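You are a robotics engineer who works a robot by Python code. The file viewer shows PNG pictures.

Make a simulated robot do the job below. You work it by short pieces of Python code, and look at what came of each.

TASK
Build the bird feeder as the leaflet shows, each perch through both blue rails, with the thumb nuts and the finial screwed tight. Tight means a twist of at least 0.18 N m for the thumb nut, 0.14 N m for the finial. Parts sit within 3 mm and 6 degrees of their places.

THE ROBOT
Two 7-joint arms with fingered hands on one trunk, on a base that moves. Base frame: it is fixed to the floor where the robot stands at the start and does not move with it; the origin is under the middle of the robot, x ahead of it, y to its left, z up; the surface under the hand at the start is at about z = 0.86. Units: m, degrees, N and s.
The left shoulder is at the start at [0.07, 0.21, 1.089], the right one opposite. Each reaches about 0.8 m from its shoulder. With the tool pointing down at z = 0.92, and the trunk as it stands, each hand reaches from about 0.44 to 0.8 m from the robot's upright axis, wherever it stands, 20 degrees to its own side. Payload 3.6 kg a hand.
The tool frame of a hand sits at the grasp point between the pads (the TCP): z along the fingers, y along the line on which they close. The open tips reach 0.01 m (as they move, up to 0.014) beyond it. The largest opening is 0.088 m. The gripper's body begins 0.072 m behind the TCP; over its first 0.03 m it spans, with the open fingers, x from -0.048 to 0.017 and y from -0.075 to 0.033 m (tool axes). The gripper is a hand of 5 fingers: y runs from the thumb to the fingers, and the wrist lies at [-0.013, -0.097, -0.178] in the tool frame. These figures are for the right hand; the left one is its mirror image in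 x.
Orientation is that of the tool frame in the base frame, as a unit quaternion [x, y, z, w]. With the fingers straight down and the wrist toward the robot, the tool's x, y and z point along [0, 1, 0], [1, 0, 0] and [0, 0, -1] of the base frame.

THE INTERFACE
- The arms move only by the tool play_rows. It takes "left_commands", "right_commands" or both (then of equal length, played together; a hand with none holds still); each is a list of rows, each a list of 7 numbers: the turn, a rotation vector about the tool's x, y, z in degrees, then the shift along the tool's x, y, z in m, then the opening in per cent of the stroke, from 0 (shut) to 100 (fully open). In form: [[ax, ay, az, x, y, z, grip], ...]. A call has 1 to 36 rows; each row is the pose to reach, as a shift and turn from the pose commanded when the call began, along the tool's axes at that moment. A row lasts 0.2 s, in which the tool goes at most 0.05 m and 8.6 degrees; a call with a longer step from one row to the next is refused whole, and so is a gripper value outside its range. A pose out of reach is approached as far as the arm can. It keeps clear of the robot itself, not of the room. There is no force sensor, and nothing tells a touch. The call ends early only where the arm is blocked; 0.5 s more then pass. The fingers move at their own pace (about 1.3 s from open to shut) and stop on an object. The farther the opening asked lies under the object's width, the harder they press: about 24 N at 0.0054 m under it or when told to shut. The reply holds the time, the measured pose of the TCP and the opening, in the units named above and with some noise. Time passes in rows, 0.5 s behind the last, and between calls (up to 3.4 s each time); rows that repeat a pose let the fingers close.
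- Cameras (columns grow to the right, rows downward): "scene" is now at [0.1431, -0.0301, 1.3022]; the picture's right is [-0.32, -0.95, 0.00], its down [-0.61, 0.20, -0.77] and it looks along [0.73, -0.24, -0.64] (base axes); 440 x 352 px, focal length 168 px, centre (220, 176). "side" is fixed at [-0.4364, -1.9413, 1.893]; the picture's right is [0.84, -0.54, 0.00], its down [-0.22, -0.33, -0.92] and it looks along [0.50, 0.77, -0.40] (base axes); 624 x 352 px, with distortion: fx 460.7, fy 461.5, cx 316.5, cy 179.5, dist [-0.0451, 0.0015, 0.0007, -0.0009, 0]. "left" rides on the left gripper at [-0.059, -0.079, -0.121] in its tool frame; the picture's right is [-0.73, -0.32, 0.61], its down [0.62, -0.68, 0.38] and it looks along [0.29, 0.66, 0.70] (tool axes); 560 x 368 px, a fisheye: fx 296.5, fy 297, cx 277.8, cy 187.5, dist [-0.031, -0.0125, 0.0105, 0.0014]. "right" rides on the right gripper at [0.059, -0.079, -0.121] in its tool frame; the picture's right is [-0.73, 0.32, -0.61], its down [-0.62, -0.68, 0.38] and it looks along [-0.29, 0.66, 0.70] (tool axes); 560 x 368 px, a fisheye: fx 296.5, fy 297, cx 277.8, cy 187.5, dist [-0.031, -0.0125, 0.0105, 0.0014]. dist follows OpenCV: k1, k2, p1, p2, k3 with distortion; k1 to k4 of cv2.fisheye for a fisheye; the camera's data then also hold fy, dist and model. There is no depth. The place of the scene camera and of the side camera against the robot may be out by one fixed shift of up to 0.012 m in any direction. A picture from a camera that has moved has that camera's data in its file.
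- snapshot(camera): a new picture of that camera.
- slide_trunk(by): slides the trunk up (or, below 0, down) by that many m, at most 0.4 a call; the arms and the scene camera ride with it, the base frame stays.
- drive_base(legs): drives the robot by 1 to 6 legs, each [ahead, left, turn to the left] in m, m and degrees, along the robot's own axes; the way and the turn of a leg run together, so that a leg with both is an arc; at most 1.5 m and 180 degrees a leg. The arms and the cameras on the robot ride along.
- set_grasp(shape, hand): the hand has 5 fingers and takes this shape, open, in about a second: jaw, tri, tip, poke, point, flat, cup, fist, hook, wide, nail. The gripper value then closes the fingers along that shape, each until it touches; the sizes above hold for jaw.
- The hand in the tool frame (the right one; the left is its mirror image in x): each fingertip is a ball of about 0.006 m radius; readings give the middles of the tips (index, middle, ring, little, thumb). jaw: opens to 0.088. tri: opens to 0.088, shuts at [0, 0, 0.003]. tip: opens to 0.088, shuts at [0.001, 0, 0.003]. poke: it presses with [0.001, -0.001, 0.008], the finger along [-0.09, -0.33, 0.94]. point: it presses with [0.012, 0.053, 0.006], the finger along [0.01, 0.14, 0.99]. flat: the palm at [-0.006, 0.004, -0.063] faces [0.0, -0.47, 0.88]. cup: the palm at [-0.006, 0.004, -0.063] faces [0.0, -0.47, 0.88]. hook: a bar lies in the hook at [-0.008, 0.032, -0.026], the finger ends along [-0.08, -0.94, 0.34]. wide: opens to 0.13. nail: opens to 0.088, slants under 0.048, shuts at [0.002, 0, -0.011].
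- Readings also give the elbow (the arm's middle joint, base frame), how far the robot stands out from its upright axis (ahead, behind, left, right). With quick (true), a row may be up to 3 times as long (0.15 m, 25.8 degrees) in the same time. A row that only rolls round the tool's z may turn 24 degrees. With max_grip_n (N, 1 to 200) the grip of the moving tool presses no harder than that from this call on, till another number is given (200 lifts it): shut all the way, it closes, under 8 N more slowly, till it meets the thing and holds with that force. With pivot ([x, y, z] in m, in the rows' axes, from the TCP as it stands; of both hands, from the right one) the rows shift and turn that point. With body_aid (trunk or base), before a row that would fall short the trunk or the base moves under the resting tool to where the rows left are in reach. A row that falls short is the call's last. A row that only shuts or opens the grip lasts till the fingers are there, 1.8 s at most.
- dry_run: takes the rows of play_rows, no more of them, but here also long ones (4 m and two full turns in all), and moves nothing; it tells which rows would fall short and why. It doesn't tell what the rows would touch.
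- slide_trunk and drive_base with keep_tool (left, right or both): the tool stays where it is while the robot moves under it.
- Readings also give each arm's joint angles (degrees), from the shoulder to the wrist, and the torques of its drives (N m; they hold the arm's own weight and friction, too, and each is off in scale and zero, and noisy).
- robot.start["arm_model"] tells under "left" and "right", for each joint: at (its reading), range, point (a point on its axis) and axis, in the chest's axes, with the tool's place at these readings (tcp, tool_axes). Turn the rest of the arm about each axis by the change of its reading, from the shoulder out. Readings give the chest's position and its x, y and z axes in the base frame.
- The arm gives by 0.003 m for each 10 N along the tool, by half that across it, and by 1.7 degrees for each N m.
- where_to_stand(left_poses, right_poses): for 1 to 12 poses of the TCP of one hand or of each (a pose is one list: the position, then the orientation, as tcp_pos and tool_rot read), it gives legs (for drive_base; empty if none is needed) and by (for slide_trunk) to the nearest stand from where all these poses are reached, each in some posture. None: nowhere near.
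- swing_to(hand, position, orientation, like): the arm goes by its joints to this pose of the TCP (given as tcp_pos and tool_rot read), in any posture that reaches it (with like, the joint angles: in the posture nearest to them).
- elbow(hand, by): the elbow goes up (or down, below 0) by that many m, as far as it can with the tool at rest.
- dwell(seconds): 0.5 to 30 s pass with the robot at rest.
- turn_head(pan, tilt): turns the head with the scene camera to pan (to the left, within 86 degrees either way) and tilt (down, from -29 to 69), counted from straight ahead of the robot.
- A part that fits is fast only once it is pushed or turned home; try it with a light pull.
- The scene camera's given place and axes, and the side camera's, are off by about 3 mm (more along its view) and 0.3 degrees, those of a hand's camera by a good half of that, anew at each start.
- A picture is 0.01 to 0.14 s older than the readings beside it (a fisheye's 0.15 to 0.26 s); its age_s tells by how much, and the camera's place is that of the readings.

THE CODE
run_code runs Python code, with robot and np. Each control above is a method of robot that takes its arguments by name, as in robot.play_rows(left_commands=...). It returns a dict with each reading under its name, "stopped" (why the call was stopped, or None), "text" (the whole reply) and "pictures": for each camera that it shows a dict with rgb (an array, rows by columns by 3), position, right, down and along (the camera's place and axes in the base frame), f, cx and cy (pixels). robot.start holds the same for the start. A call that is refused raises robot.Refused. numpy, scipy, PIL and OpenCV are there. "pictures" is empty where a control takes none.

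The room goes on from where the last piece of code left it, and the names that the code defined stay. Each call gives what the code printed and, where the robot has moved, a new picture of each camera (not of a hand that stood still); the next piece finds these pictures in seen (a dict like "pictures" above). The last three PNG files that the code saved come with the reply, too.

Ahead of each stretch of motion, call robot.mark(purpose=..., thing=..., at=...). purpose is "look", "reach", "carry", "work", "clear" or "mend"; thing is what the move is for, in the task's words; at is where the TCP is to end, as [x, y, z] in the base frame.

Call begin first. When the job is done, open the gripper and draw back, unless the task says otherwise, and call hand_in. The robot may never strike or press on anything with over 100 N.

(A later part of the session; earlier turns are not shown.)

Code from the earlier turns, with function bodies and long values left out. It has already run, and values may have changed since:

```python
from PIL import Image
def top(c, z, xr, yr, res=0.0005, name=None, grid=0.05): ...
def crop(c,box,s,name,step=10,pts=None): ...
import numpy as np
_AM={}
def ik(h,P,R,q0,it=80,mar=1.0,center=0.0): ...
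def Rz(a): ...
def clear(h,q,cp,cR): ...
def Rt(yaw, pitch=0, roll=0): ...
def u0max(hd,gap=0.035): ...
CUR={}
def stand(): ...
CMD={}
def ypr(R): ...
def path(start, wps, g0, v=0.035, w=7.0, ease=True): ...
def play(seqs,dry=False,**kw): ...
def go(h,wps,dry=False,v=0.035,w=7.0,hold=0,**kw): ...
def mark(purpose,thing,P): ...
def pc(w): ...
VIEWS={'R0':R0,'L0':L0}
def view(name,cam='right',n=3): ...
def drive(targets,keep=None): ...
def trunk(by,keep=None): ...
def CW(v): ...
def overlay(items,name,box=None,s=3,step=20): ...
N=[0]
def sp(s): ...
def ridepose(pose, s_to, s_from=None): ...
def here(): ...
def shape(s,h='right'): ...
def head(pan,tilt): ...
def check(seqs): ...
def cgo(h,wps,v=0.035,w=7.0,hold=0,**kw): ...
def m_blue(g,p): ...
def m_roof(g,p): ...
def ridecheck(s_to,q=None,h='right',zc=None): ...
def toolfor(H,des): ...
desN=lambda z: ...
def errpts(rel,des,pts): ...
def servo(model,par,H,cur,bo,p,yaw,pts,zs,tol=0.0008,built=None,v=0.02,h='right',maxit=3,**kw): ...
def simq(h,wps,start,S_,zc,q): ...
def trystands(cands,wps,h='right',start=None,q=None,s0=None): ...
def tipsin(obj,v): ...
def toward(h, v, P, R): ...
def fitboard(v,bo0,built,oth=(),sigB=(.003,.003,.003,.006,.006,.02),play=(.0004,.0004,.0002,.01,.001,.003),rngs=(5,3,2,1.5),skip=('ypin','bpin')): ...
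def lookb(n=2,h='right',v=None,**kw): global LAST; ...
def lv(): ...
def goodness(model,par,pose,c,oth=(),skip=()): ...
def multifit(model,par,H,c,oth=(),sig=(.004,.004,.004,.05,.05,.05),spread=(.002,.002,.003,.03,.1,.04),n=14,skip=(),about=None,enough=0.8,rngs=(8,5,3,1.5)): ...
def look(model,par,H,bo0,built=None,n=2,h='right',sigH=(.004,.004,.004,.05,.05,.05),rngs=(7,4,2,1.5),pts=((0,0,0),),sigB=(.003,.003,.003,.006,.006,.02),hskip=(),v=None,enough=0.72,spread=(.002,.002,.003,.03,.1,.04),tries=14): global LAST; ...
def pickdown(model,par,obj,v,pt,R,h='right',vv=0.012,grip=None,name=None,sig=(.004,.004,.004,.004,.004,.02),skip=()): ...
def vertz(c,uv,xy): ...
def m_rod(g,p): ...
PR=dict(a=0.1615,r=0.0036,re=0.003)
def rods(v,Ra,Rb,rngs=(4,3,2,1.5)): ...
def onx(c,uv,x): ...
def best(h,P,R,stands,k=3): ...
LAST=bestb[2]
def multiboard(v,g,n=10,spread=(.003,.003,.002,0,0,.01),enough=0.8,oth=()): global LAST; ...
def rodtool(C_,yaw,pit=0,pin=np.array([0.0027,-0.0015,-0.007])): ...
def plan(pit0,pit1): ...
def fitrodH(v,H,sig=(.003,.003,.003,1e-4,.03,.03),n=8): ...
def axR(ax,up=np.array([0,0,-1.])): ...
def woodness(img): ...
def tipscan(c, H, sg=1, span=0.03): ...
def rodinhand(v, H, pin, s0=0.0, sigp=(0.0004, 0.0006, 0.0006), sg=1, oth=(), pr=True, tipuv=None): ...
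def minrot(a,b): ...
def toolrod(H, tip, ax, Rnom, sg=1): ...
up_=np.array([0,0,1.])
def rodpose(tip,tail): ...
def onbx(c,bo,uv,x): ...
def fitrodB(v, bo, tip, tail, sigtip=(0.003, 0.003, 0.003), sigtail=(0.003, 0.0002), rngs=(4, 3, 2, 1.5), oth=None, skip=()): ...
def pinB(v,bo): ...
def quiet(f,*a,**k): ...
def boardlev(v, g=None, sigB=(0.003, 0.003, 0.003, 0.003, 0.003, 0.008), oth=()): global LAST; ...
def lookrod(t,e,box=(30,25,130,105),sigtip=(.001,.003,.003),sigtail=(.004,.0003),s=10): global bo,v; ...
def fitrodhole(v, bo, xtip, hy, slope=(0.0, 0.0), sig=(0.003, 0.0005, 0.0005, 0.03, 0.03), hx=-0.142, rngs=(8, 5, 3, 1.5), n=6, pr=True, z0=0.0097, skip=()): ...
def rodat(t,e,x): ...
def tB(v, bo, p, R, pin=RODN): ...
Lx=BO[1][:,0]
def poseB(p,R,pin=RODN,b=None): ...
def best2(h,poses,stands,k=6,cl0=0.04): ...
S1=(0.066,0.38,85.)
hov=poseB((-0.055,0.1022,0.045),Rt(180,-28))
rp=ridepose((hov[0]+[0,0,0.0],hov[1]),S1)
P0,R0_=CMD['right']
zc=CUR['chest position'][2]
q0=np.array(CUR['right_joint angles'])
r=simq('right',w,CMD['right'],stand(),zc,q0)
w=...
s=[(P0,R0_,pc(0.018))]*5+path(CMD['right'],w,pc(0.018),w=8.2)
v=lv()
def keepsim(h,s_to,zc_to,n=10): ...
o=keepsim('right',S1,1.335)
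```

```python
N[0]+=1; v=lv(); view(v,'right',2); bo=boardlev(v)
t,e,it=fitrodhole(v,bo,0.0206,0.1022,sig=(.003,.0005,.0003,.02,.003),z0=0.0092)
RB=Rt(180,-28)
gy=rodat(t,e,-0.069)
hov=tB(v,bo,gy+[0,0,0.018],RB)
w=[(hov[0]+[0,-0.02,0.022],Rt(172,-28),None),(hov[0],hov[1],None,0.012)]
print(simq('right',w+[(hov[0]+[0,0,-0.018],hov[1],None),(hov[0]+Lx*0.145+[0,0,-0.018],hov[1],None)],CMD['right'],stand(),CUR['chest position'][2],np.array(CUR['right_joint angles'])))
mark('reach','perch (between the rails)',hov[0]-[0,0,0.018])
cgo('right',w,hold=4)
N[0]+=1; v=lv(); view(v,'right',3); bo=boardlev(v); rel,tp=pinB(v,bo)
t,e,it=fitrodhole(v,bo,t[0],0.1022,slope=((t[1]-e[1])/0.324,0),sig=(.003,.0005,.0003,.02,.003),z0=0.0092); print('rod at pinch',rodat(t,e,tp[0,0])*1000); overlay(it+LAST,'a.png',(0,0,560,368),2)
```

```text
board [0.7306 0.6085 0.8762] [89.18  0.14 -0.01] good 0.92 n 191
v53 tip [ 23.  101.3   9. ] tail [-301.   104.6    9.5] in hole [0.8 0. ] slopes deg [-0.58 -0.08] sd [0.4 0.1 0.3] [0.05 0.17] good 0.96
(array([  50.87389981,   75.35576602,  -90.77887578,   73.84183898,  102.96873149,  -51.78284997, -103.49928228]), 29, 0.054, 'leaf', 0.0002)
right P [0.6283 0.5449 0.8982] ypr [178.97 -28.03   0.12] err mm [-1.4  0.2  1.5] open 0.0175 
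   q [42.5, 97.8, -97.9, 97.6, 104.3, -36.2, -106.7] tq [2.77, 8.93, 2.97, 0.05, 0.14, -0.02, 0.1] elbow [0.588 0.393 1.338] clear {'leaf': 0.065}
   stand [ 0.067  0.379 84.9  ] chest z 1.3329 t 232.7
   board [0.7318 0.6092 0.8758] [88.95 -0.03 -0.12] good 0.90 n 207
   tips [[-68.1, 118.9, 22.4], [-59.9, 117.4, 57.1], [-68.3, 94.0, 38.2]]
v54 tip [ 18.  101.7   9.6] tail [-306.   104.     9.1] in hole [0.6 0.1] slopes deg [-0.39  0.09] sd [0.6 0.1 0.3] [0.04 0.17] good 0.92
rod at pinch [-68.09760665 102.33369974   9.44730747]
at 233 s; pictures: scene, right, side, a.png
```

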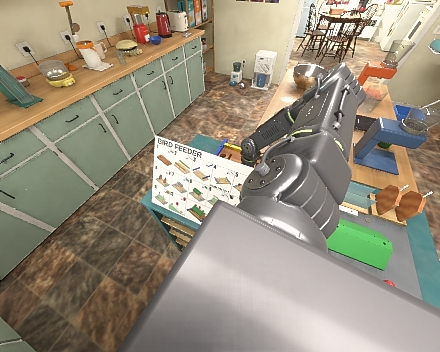

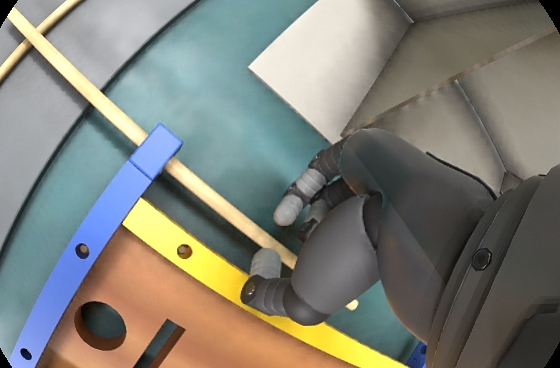

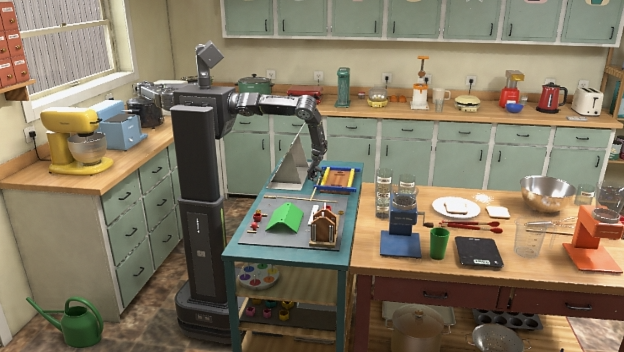

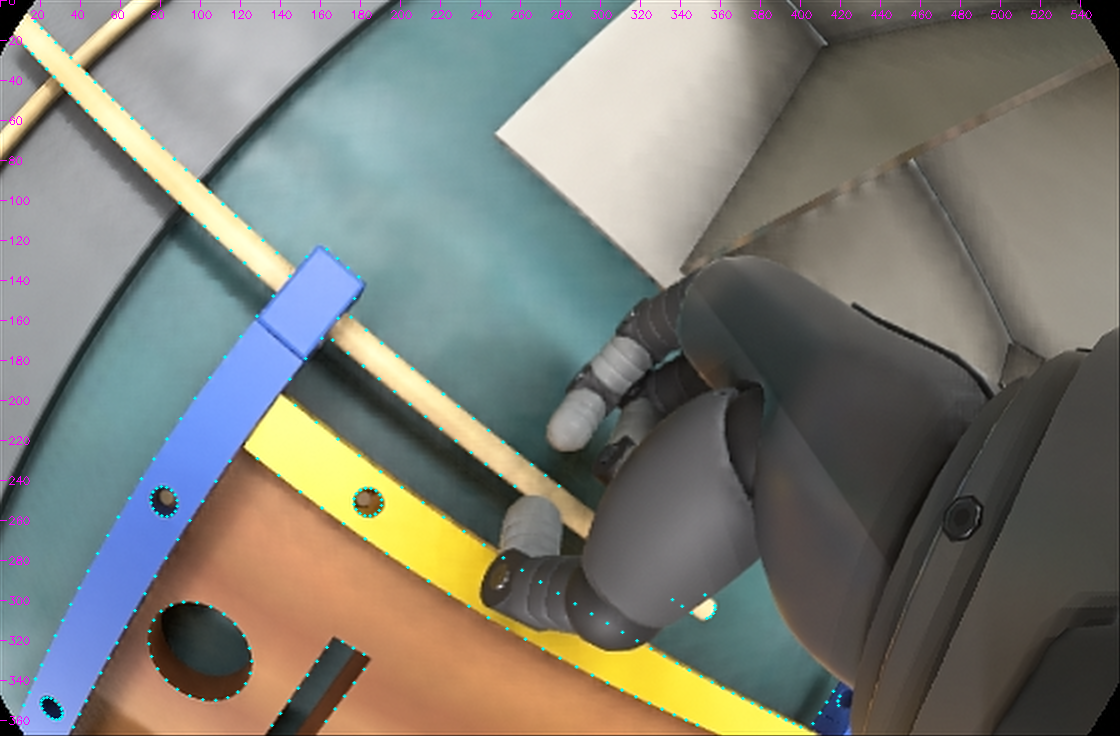

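```python
PR['a']=0.160
G1=tB(v,bo,(-0.074,0.1023,0.0094),RB); print(G1[0]-CMD['right'][0])
s=path(CMD['right'],[(G1[0],G1[1],None,0.007)],pc(0.018)); s+=[s[-1]]*4
play({'right':s})
N[0]+=1; v=lv(); view(v,'right',3); bo=boardlev(v); rel,tp=pinB(v,bo)
t,e,it=fitrodhole(v,bo,t[0],0.1022,slope=((t[1]-e[1])/0.324,0),sig=(.003,.0005,.0003,.02,.005),z0=0.0092); ra=rodat(t,e,tp[0,0]); print('rod at pinch',ra*1000,'in tool',(ra-rel[0])@rel[1]*1000); overlay(it+LAST,'a.png',(100,100,440,368),3)
```

```text
[ 0.00097188 -0.00538612 -0.0176102 ]
right P [0.628  0.5397 0.8796] ypr [179.46 -28.02  -0.03] err mm [-2.7  0.3  0.5] open 0.0175 
   q [41.3, 95.4, -99.7, 95.0, 106.1, -33.5, -109.0] tq [2.71, 9.68, 3.01, -0.53, 0.09, -0.05, 0.09] elbow [0.588 0.399 1.33 ] clear {'leaf': 0.054, 'table': 0.113}
   stand [ 0.067  0.379 84.9  ] chest z 1.3329 t 234.6
   board [0.7314 0.6092 0.8772] [89.02  0.08 -0.15] good 0.88 n 158
   tips [[-73.8, 117.9, 4.5], [-65.5, 116.5, 39.2], [-73.8, 93.0, 20.2]]
v55 tip [ 19.1 102.    9. ] tail [-300.9  103.8    9.8] in hole [0.7 0.2] slopes deg [-0.31 -0.15] sd [1.  0.1 0.3] [0.05 0.27] good 0.92
rod at pinch [-73.78521691 102.53544653   9.20994645] in tool [ 2.11242298 -1.2238963  -6.98608044]
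at 235 s; pictures: scene, right, side, a.png
```

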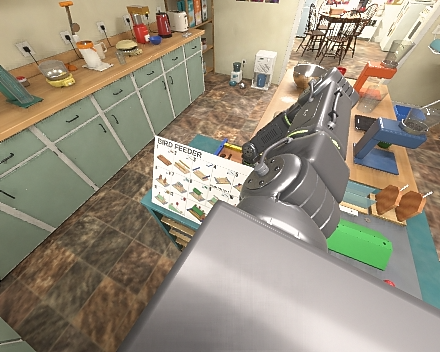

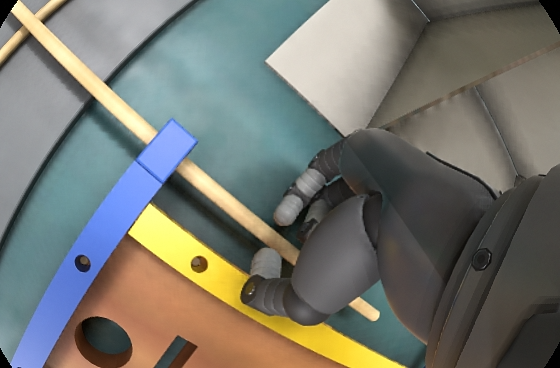

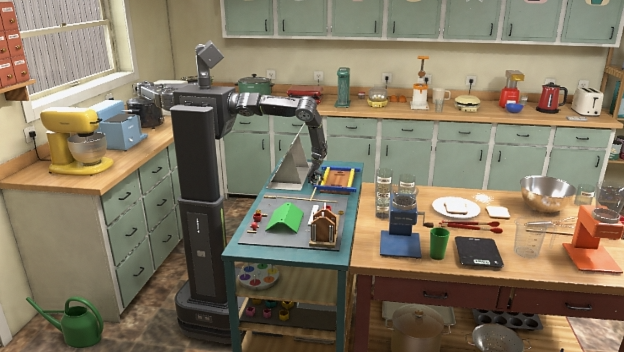

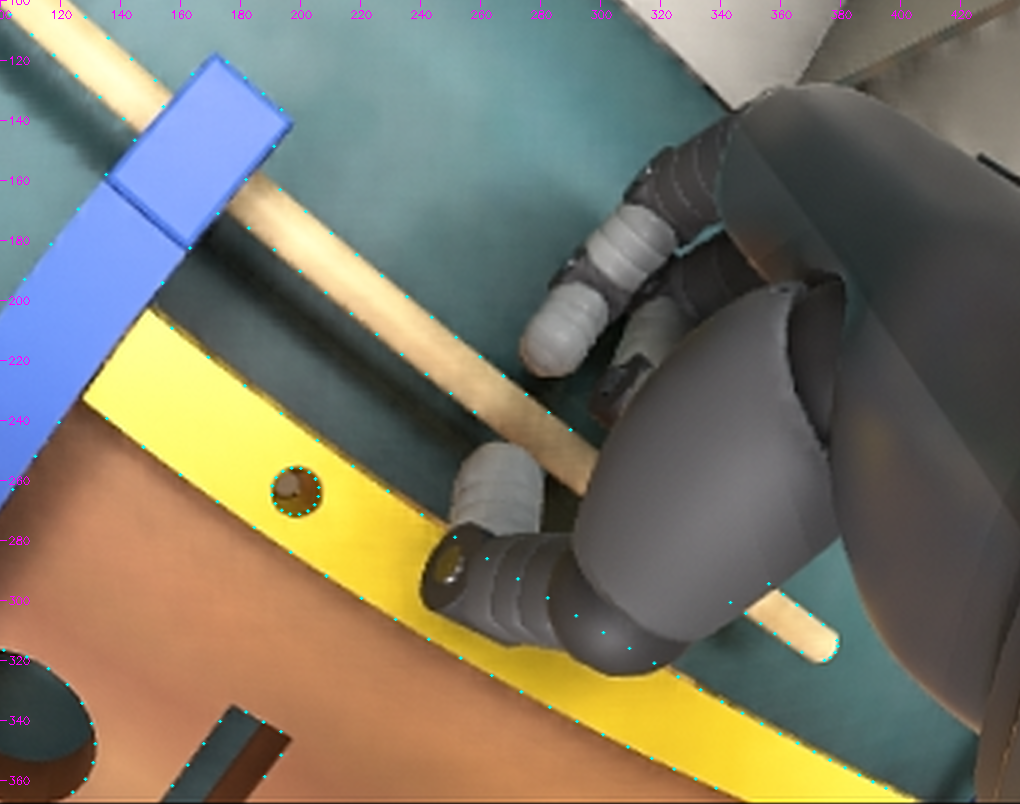

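```python
P0,R0_=CMD['right']
play({'right':[(P0,R0_,0)]*7},max_grip_n=5); assert CUR['right_opening']>0.002
G2=tB(v,bo,(-0.074+0.107,0.1022,0.0100),RB)
mark('work','perch (into the left blue rail)',G2[0]+Lx*0.035)
cgo('right',[(G2[0],G2[1],0,0.015)],hold=4)
N[0]+=1; v=lv(); view(v,'right',3); bo=boardlev(v); rel,tp=pinB(v,bo)
t,e,it=fitrodhole(v,bo,t[0]+0.107,0.1022,sig=(.002,.0005,.0003,.01,.01),z0=0.0092); ra=rodat(t,e,tp[0,0]); print('rod at pinch',ra*1000,'in tool',(ra-rel[0])@rel[1]*1000); overlay(it+LAST,'a.png',(0,0,440,368),2.4); overlay(it+LAST,'b.png',(335,280,425,360),11)
```

```text
right P [0.6281 0.5398 0.8795] ypr [179.46 -28.02  -0.03] err mm [-2.7  0.4  0.4] open 0.0033 
   q [41.3, 95.4, -99.7, 95.0, 106.1, -33.5, -109.0] tq [2.74, 9.31, 2.95, -0.42, 0.05, -0.04, 0.09] elbow [0.588 0.399 1.33 ] clear {'leaf': 0.054, 'table': 0.113}
   stand [ 0.067  0.379 84.9  ] chest z 1.3329 t 237.1
right P [0.6312 0.644  0.881 ] ypr [178.82 -28.55  -0.21] err mm [-1.6 -2.6  1.1] open 0.0029 
   q [46.5, 83.3, -91.0, 83.5, 101.7, -46.4, -101.9] tq [5.59, 9.0, 3.98, -0.24, 0.08, 0.04, 0.09] elbow [0.584 0.451 1.289] clear {'leaf': 0.056, 'table': 0.115}
   stand [ 0.067  0.379 84.9  ] chest z 1.3329 t 240.0
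   board [0.7307 0.6106 0.877 ] [89.25 -0.09 -0.11] good 0.86 n 174
   tips [[33.3, 107.7, 10.7], [43.0, 120.3, 47.6], [33.4, 95.8, 19.5]]
v56 tip [122.5  99.6  15.6] tail [-197.4  101.8    8. ] in hole [-0.7  0.1] slopes deg [-0.41  1.37] sd [1.5 0.1 0.3] [0.05 0.3 ] good 0.94
rod at pinch [ 33.29749394 100.20248899  13.48922574] in tool [ 2.64801777 -3.55758982 -8.6044687 ]
at 240 s; pictures: scene, right, side, a.png, b.png
```

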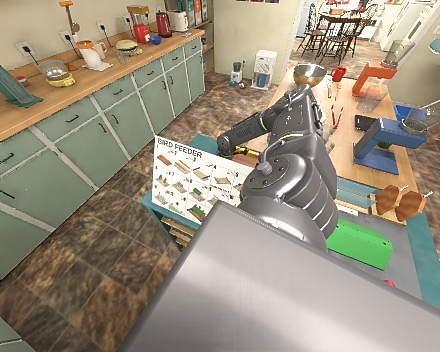

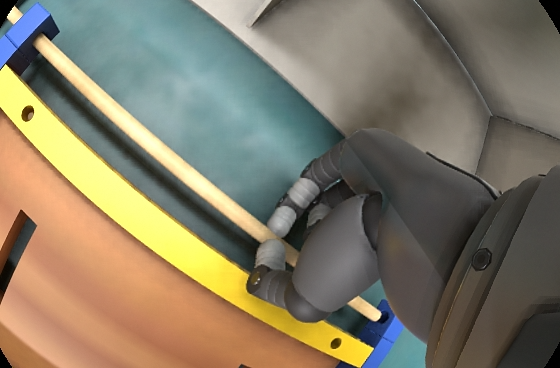

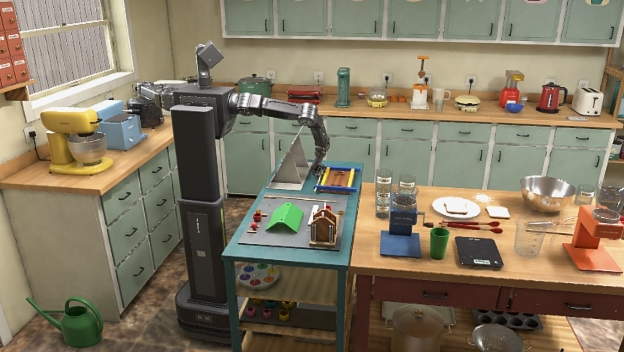

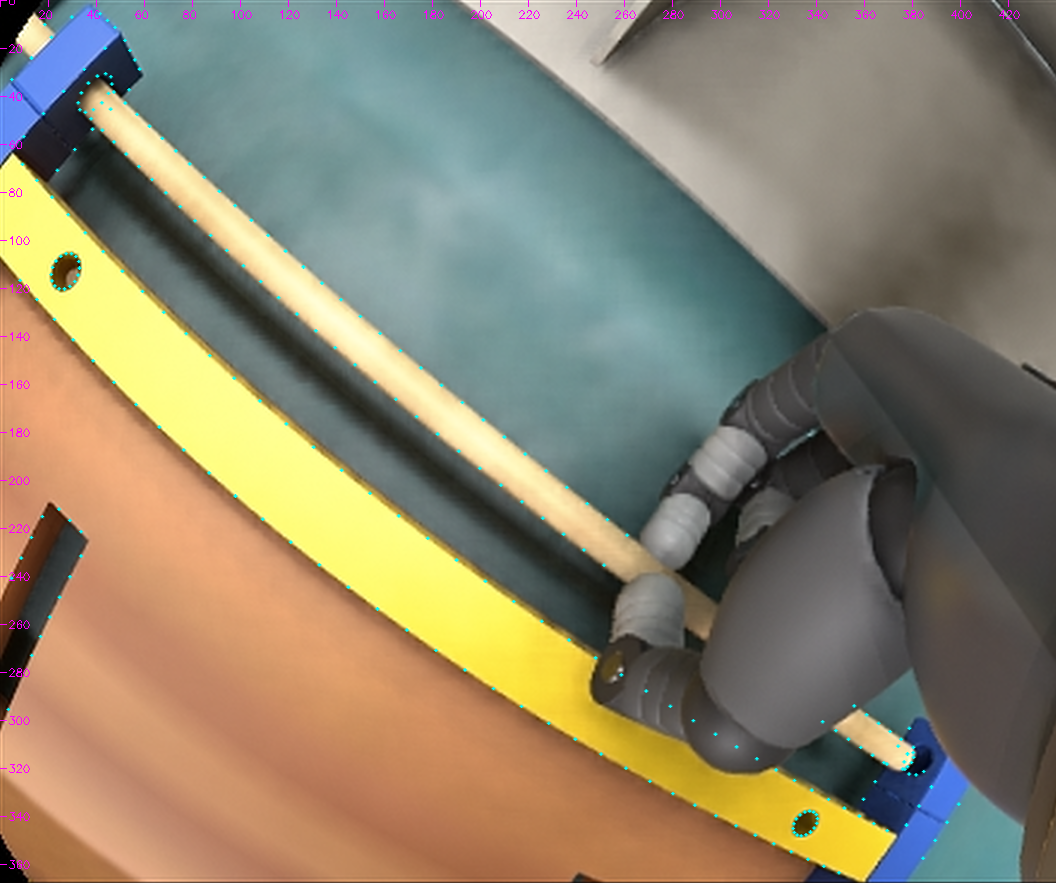

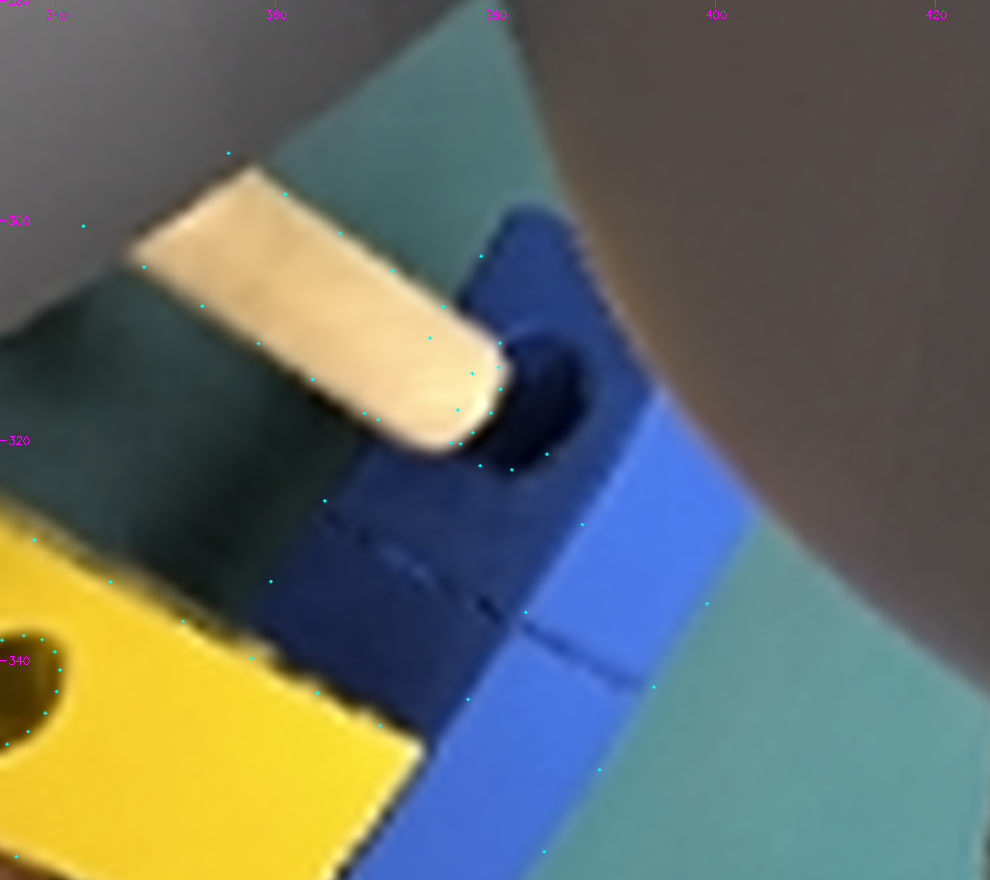

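```python
D_=0.0929
def tipnow(v,bo,D,hy,sgn=1,pr=True):
    rel,tp=quiet(pinB,v,bo); px=(rel[0]+rel[1]@np.array([0.0021,-0.0013,-0.0068])); 
    sl=((px[1]-hy)/(px[0]+0.142),(px[2]-0.0092)/(px[0]+0.142))
    t,e,it=fitrodhole(v,bo,px[0]+D,hy,slope=sl,sig=(.0005,.0005,.0003,.01,.005),z0=0.0092,n=3,pr=pr); ra=rodat(t,e,px[0])
    if pr: print('   pinch',(px*1000).round(1),'rod there',(ra*1000).round(1),'in tool',((ra-rel[0])@rel[1]*1000).round(1))
    return t,e,it,px
t,e,it,px=tipnow(v,bo,D_,0.1022)
k=(px[0]+0.142)/(t[0]+0.142); d=np.array([0.004,(0.1022-t[1])*k,(0.0099-t[2])*k]); print(d*1000)
P0,R0_=CMD['right']; P1=P0+bo[1]@d
go('right',[(P1,R0_,0,0.003)],hold=4)
N[0]+=1; v=lv(); view(v,'right',3); bo=boardlev(v); t,e,it,px=tipnow(v,bo,D_,0.1022); overlay(it+LAST,'b.png',(345,285,415,345),14)
```

```text
v56 tip [126.3  99.8  12.3] tail [-193.7  101.8    8.7] in hole [-0.7  0.1] slopes deg [-0.35  0.65] sd [0.5 0.1 0.3] [0.04 0.12] good 0.93
   pinch [ 33.8 101.3  10.8] rod there [ 33.8 100.4  11.3] in tool [ 2.1 -2.3 -6.7]
[ 4.          1.55960657 -1.57492774]
right P [0.6291 0.6496 0.879 ] ypr [178.85 -28.5   -0.09] err mm [-2.1 -0.9  0.7] open 0.0025 
   q [46.6, 82.5, -90.9, 82.8, 101.5, -46.6, -101.7] tq [6.42, 7.98, 3.86, -0.2, 0.13, 0.05, 0.17] elbow [0.586 0.453 1.289] clear {'leaf': 0.054, 'table': 0.113}
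   stand [ 0.067  0.379 84.9  ] chest z 1.3329 t 241.3
   board [0.7313 0.6108 0.8766] [89.16 -0.1  -0.09] good 0.84 n 161
v57 tip [129.7 101.9   9. ] tail [-190.3  101.4    9.3] in hole [-0.7  0.1] slopes deg [ 0.08 -0.05] sd [0.5 0.1 0.3] [0.04 0.12] good 0.91
   pinch [ 37.3 102.9   9. ] rod there [ 37.3 101.7   9.1] in tool [ 2.1 -2.4 -6.3]
at 241 s; pictures: scene, right, side, b.png
```

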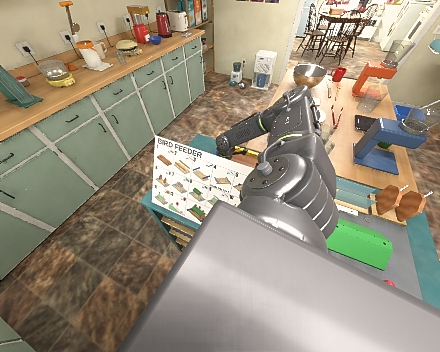

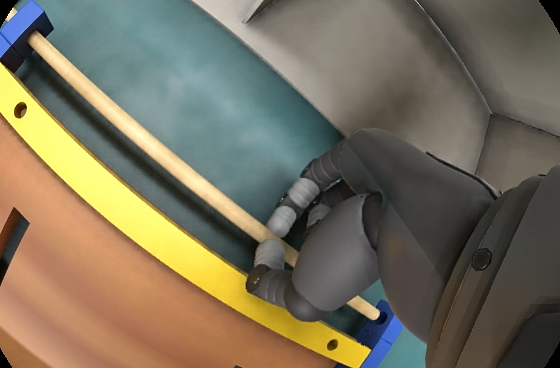

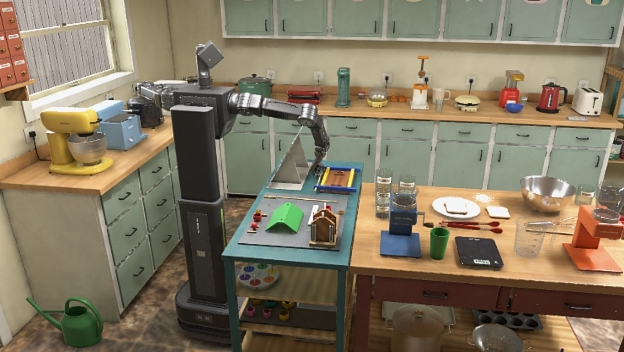

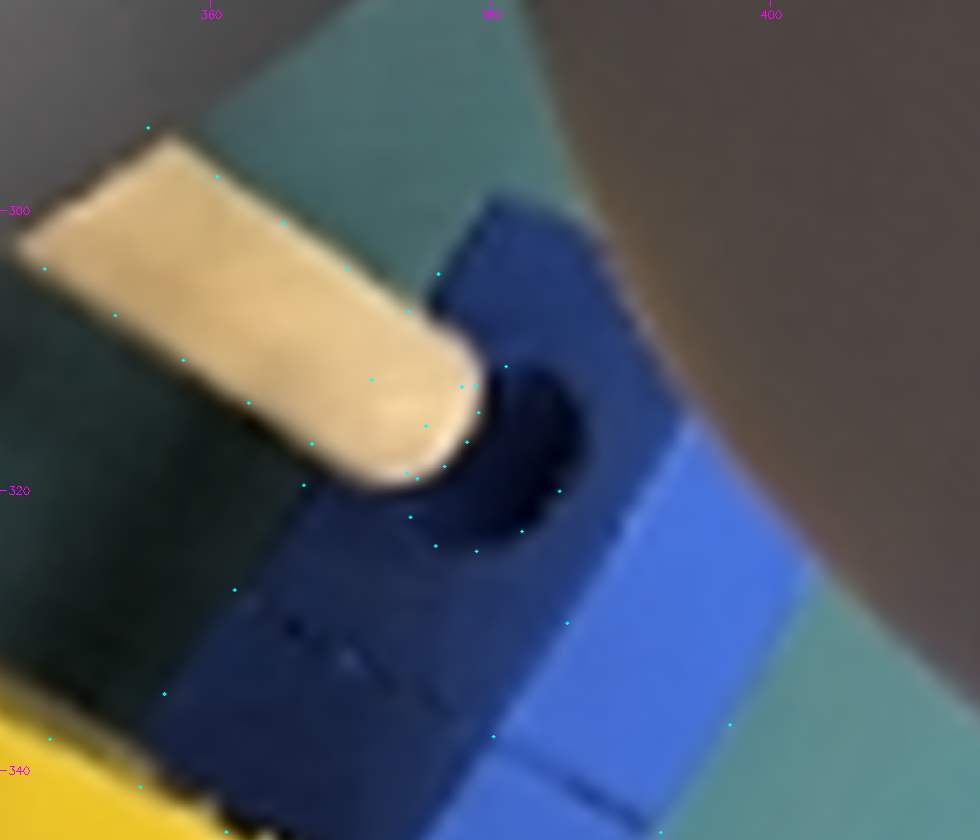

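```python
P0,R0_=CMD['right']
go('right',[(P0+bo[1]@np.array([0.002,0.0002,0.0008]),R0_,0,0.003),(P0+bo[1]@np.array([0.010,0.0002,0.0008]),R0_,0,0.003)],hold=2)
N[0]+=1; v=lv(); view(v,'right',3); bo=boardlev(v); rel,tp=pinB(v,bo); overlay(LAST,'b.png',(345,285,415,345),14); crop(VIEWS[v],(0,0,100,80),10,'a.png',10)
```

```text
right P [0.632  0.66   0.8798] ypr [178.82 -28.55  -0.21] err mm [ 0.8 -0.5  0.7] open 0.002 
   q [47.1, 81.3, -90.2, 81.3, 101.4, -47.9, -101.7] tq [6.42, 7.96, 3.96, -0.79, 0.05, -0.01, 0.11] elbow [0.582 0.461 1.281] clear {'leaf': 0.055, 'table': 0.113}
   stand [ 0.067  0.379 84.9  ] chest z 1.3329 t 242.8
   board [0.7312 0.6105 0.8755] [89.24 -0.03 -0.04] good 0.85 n 166
   tips [[45.5, 110.7, 8.5], [56.0, 121.3, 46.8], [46.5, 96.8, 18.7]]
at 243 s; pictures: scene, right, side, b.png, a.png
```

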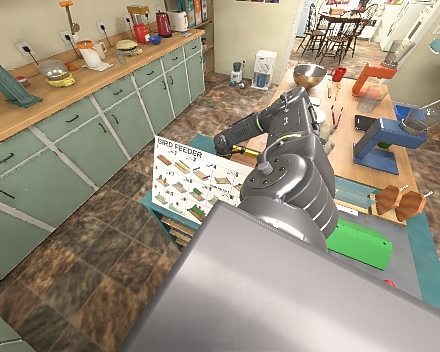

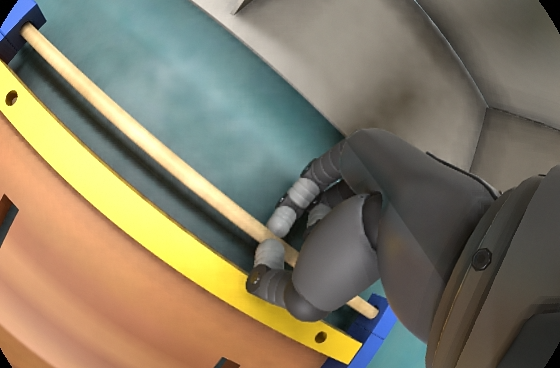

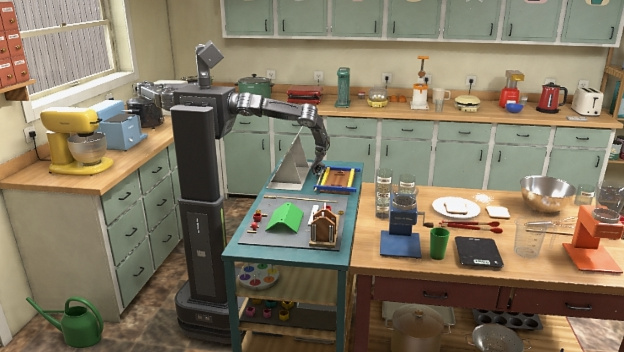

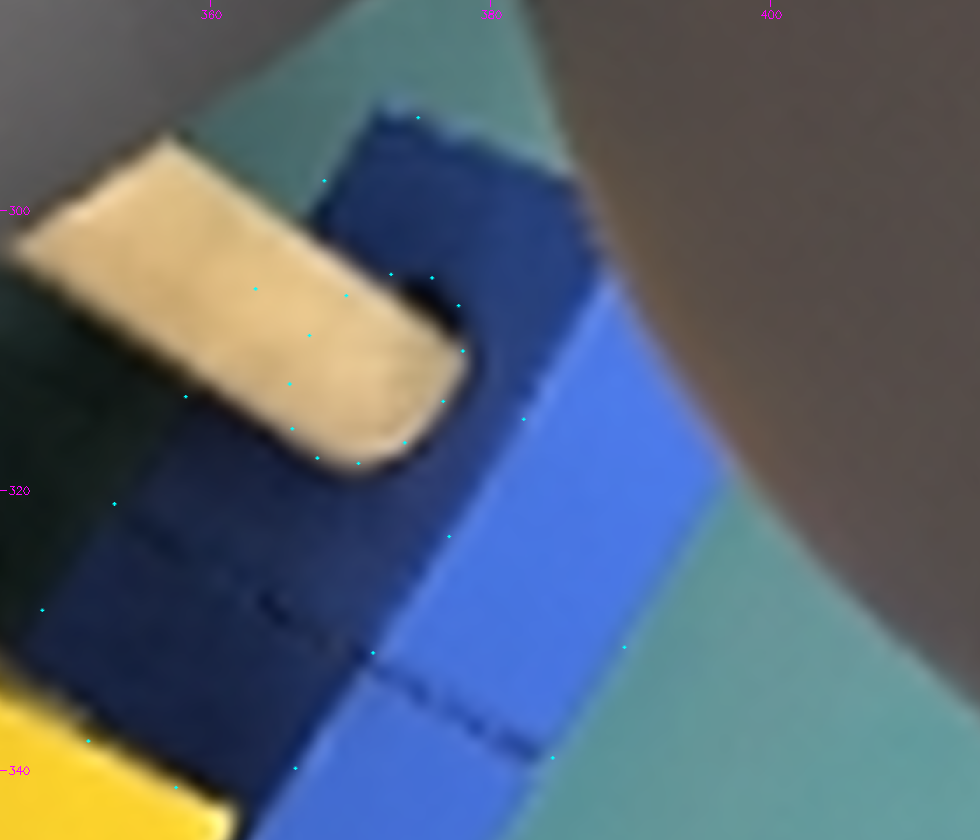

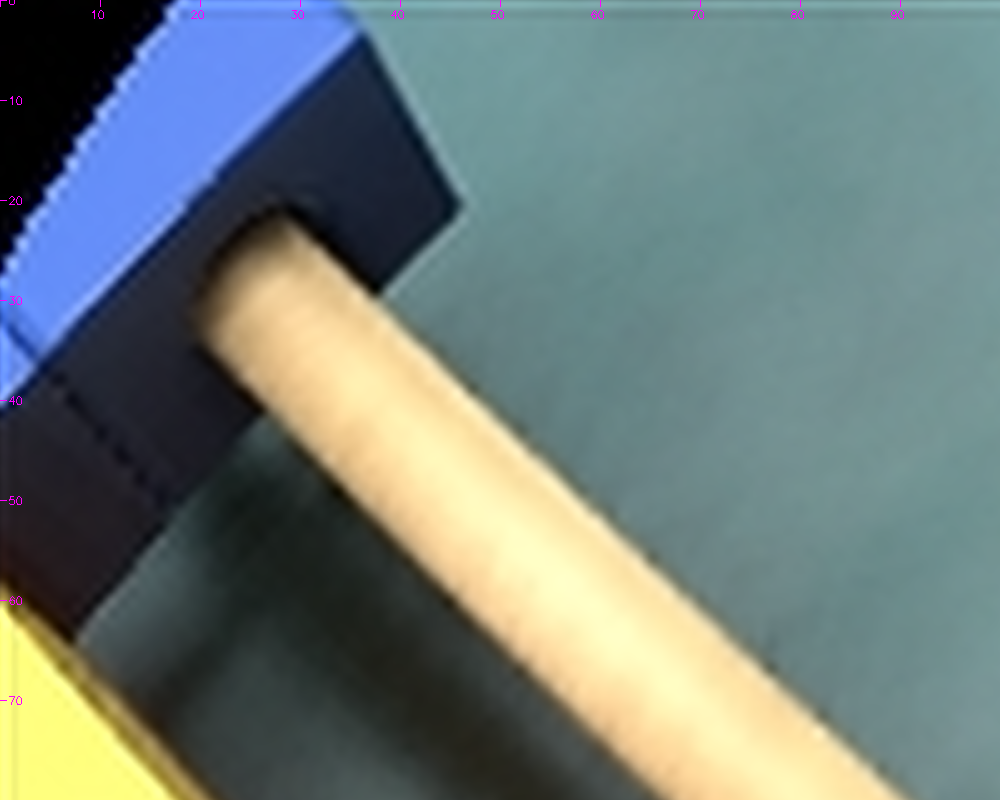

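```python
P0,R0_=CMD['right']
go('right',[(P0+bo[1]@np.array([0.0214,0.0004,-0.0002]),R0_,0,0.006)],hold=3)
N[0]+=1; v=lv(); view(v,'right',3); bo=boardlev(v); rel,tp=pinB(v,bo); t,e,it,px=tipnow(v,bo,D_,0.1022); overlay(it+LAST,'b.png',(335,275,405,335),14); crop(VIEWS[v],(0,0,440,368),2.4,'a.png',20)
```

```text
right P [0.6312 0.6802 0.8792] ypr [178.99 -28.56  -0.17] err mm [ 0.1 -1.8  0.3] open 0.002 
   q [48.2, 78.0, -89.0, 77.5, 101.3, -50.2, -101.8] tq [6.71, 7.89, 3.95, -0.6, 0.08, 0.13, 0.09] elbow [0.579 0.472 1.275] clear {'leaf': 0.054, 'table': 0.112}
   stand [ 0.067  0.379 84.9  ] chest z 1.3329 t 244.7
   board [0.7312 0.6084 0.877 ] [89.08 -0.11  0.03] good 0.89 n 120
   tips [[67.2, 111.0, 7.2], [77.8, 121.6, 45.4], [68.2, 97.9, 17.6]]
v59 tip [161.2 101.7   9.6] tail [-158.8  101.7    9.3] in hole [-0.5  0.1] slopes deg [0.01 0.05] sd [0.5 0.1 0.3] [0.05 0.22] good 0.91
   pinch [ 68.7 102.6   8.7] rod there [ 68.7 101.7   9.5] in tool [ 2.1 -2.5 -7.1]
at 245 s; pictures: scene, right, side, b.png, a.png
```

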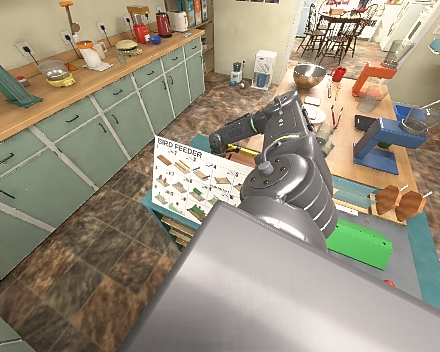

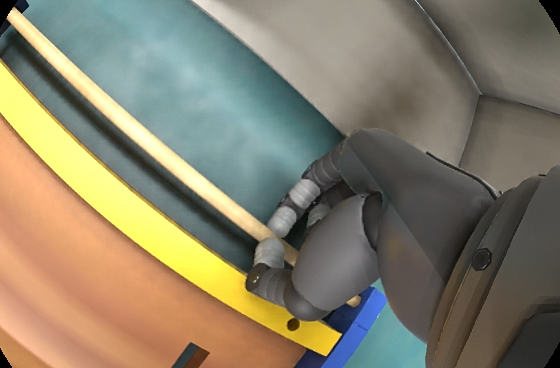

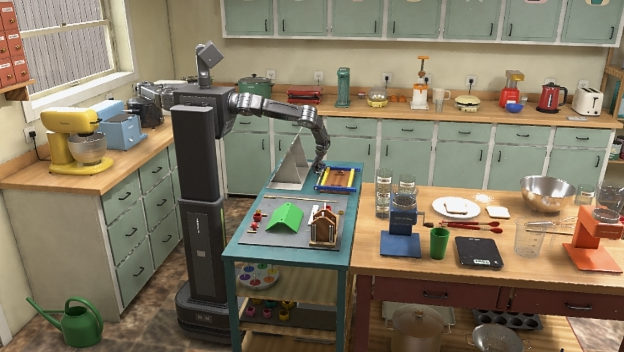

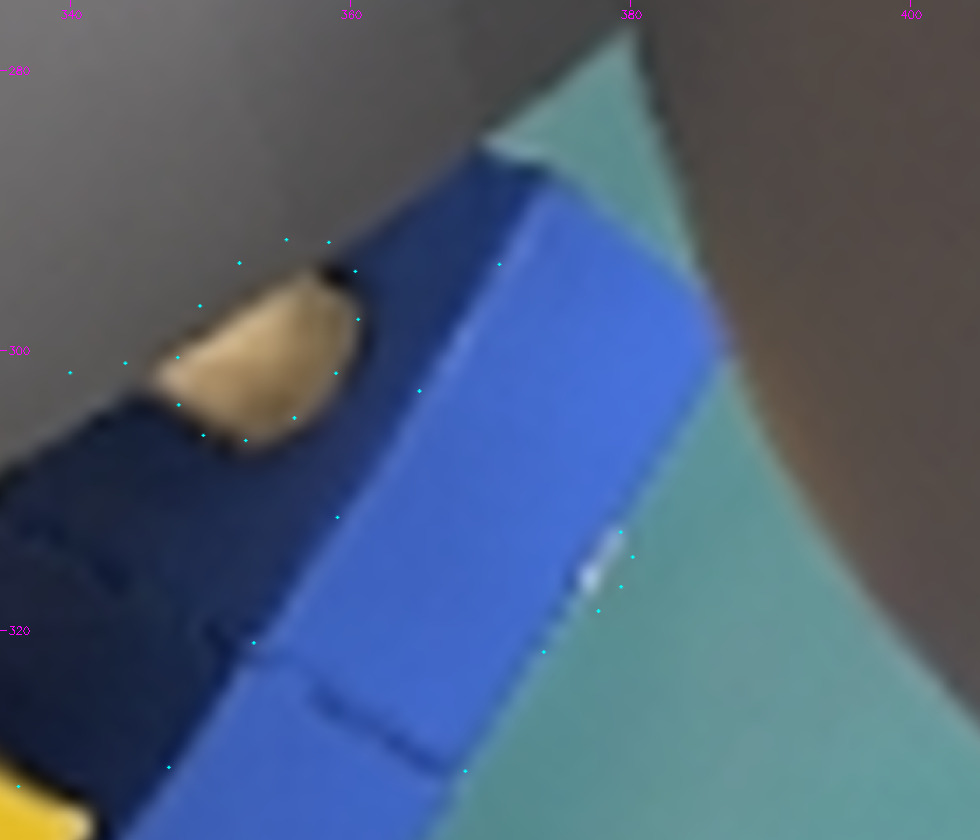

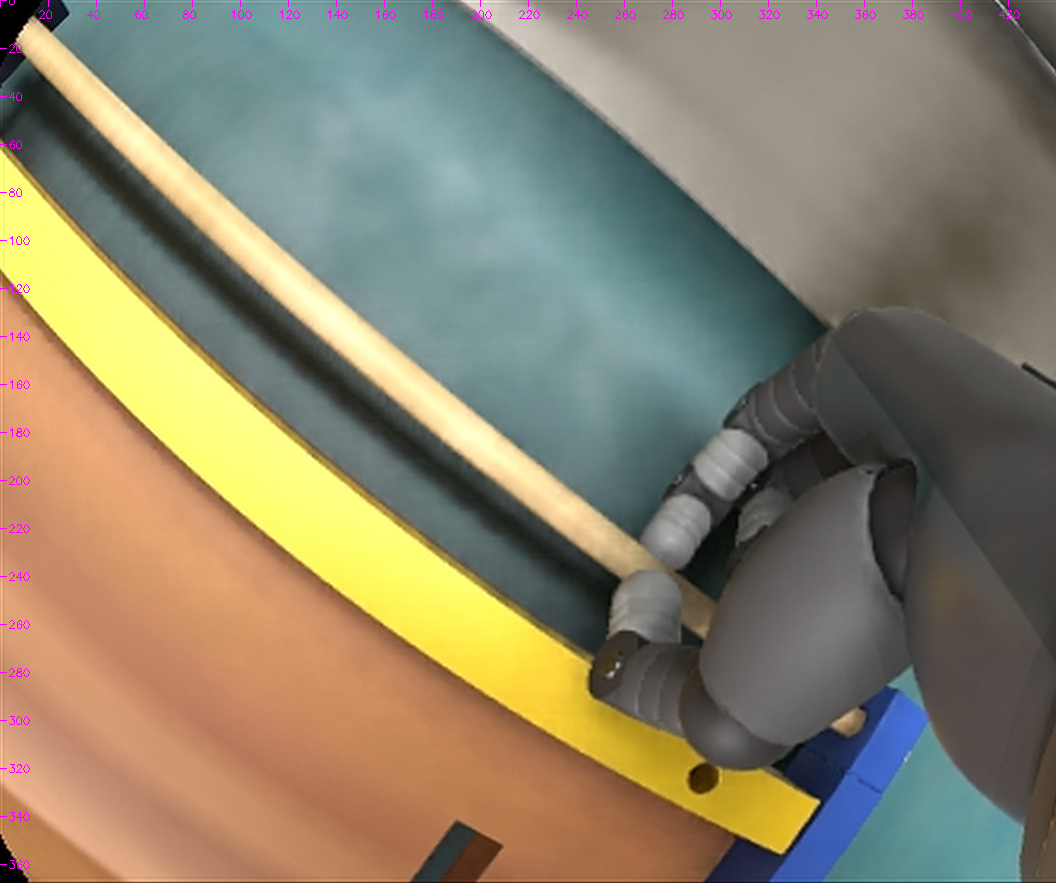

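```python
P0,R0_=CMD['right']; P1=P0+bo[1]@np.array([0.0013,0,0])
zt=R0_[:,2]
mark('clear','perch',P1+[0,0,0.06])
s=[(P1,R0_,0)]*2+[(P1,R0_,pc(0.018))]*5
w=[(P1+up_*0.02-zt*0.003,R0_,None,0.01),(P1+up_*0.065-Lx*0.02,Rt(160,-26),None,0.025)]
s+=path((P1,R0_),w,pc(0.018)); s+=[s[-1]]*2
assert check({'right':s}); play({'right':s})
N[0]+=1; v=lv(); view(v,'right',3); bo=boardlev(v); crop(VIEWS[v],(0,0,560,368),2,'a.png',40)
```

```text
right P [0.6279 0.6621 0.945 ] ypr [160.01 -25.82  -0.2 ] err mm [-2.9 -1.1  1.1] open 0.019 
   q [50.8, 89.0, -85.3, 88.3, 103.9, -53.2, -84.1] tq [5.62, 7.58, 4.17, -0.72, 0.19, -0.04, 0.04] elbow [0.589 0.433 1.313] clear {'leaf': 0.086}
   stand [ 0.067  0.379 84.9  ] chest z 1.3329 t 249.0
   board [0.7317 0.6093 0.8766] [89.1   0.01 -0.04] good 0.86 n 251
at 249 s; pictures: scene, right, side, a.png
```

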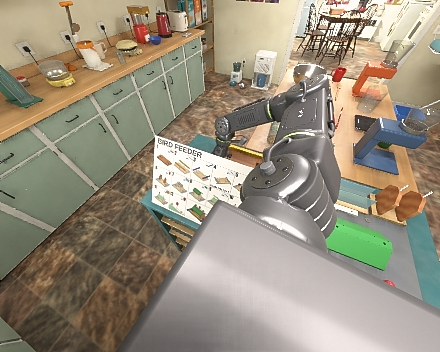

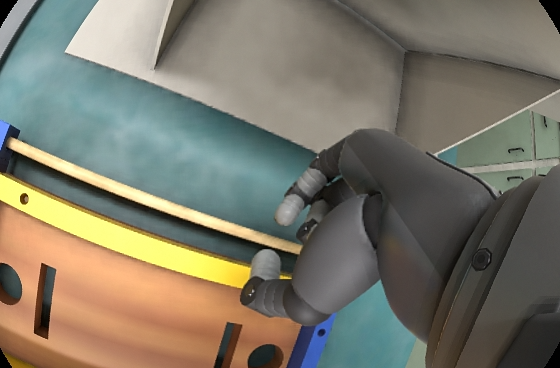

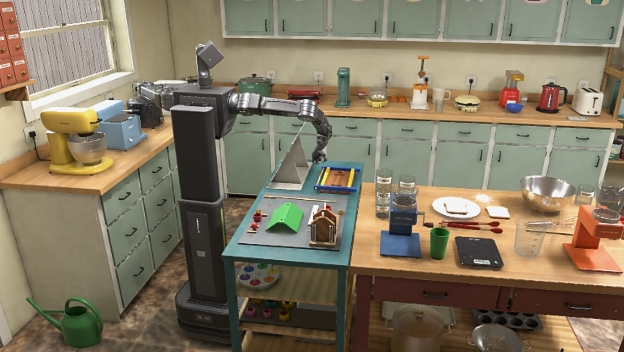

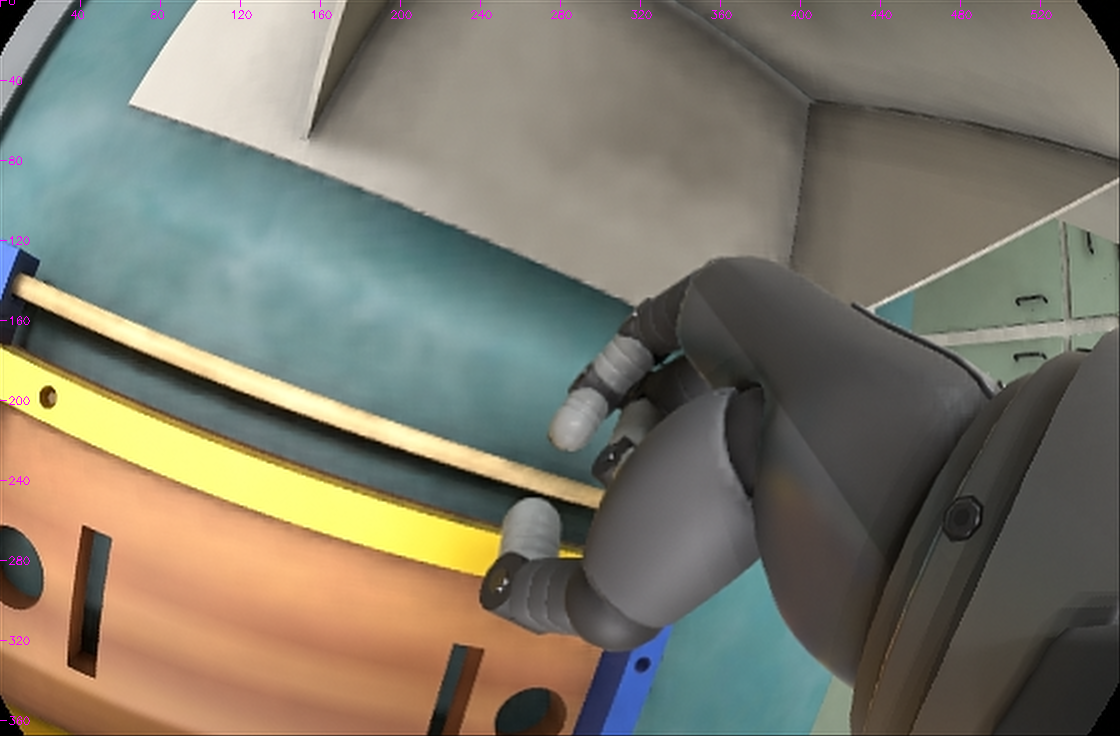

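```python
BO=(np.array([0.7312,0.6095,0.876]),Rz(89.1)); Lx=BO[1][:,0]; Sx=-BO[1][:,1]
pk=rodtool(np.array([0.603,0.346,0.8705]),87.2)
ST=[(0.066,0.38,85,zc) for zc in(1.2,1.26,1.333)]+[(u0max(hd)-0.008,v0,hd,zc) for hd in(60,75,85) for v0 in(0.2,0.3) for zc in(1.2,1.28)]
o=best2('right',[pk,poseB((-0.315,-0.102,0.0),Rt(0,-5,8)),poseB((-0.163,-0.102,0.01),Rt(0,-10))],ST,7)
print([ (np.round(x[1],2),round(x[0],1)) for x in o])
# table's back edge and the wooden table
ims=[top(CW(vv),0.858,(0.76,0.94),(0.1,0.5),0.0006,None,0.02) for vv in('v42','v45','v49')]
Image.fromarray(np.vstack(ims)).save('a.png')
```

```text
[ 0.066  0.2   85.     1.2  ]
      1.4
      e0.37 m20 c8[8..8] [64, 127, -115, 115, 140, -11, -67]
      e0.49 m36 c5[4..5] [14, 111, -88, 82, 67, -6, 107]
      e0.53 m35 c9[9..9] [-5, 96, -34, 66, 84, -46, 72]
[ 0.066  0.2   85.     1.28 ]
      1.4
      e0.41 m32 c8[8..8] [-34, 108, -60, 105, 96, 42, 1]
      e0.52 m34 c5[5..5] [27, 98, -102, 71, 35, -6, 138]
      e0.56 m36 c9[9..9] [12, 81, -45, 54, 73, -45, 70]
[ 0.046  0.2   75.     1.2  ]
      1.4
      e0.38 m32 c8[8..8] [54, 112, -100, 112, 129, -11, -52]
      e0.50 m42 c5[4..5] [-7, 105, -53, 77, 82, -16, 84]
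      e0.56 m29 c9[9..9] [85, 74, -114, 53, 80, -52, 65]
[ 0.027  0.3   60.     1.2  ]
      1.4
      e0.40 m35 c8[6..8] [56, 105, -96, 107, 129, -22, -60]
      e0.53 m38 c5[5..5] [78, 89, -109, 69, 77, -34, 58]
      e0.57 m31 c9[9..9] [85, 63, -115, 49, 84, -50, 57]
[ 0.066  0.38  85.     1.2  ]
      1.4
      e0.41 m22 c8[8..8] [10, 115, -123, 105, 71, 59, 6]
      e0.52 m36 c5[4..5] [-30, 102, -97, 72, 102, 41, 98]
      e0.50 m35 c9[8..9] [18, 112, -90, 78, 113, -16, 54]
[ 0.046  0.3   75.     1.2  ]
      1.3
      e0.39 m20 c8[8..8] [69, 127, -116, 111, 142, -21, -78]
      e0.51 m39 c5[5..5] [13, 108, -83, 76, 122, -5, 43]
      e0.53 m34 c9[9..9] [-6, 93, -26, 67, 79, -47, 65]
[ 0.046  0.2   75.     1.28 ]
      0.9
      e0.42 m16 c8[8..8] [79, 103, -131, 102, 147, -6, -76]
      e0.53 m44 c5[5..5] [49, 90, -103, 66, 70, -19, 85]
      e0.58 m36 c9[9..9] [66, 65, -107, 38, 89, -42, 61]
[(array([ 0.07,  0.2 , 85.  ,  1.2 ]), np.float64(1.4)), (array([ 0.07,  0.2 , 85.  ,  1.28]), np.float64(1.4)), (array([ 0.05,  0.2 , 75.  ,  1.2 ]), np.float64(1.4)), (array([ 0.03,  0.3 , 60.  ,  1.2 ]), np.float64(1.4)), (array([ 0.07,  0.38, 85.  ,  1.2 ]), np.float64(1.4)), (array([ 0.05,  0.3 , 75.  ,  1.2 ]), np.float64(1.3)), (array([ 0.05,  0.2 , 75.  ,  1.28]), np.float64(0.9)), (array([ 0.05,  0.3 , 75.  ,  1.28]), np.float64(0.6)), (array([ 0.03,  0.3 , 60.  ,  1.28]), np.float64(0.6)), (array([ 0.07,  0.3 , 85.  ,  1.28]), np.float64(0.6)), (array([ 0.07,  0.3 , 85.  ,  1.2 ]), np.float64(0.4)), (array([ 0.07,  0.38, 85.  ,  1.26]), np.float64(0.1)), (array([ 0.07,  0.38, 85.  ,  1.33]), np.float64(0.1))]
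at 249 s; pictures: a.png
```

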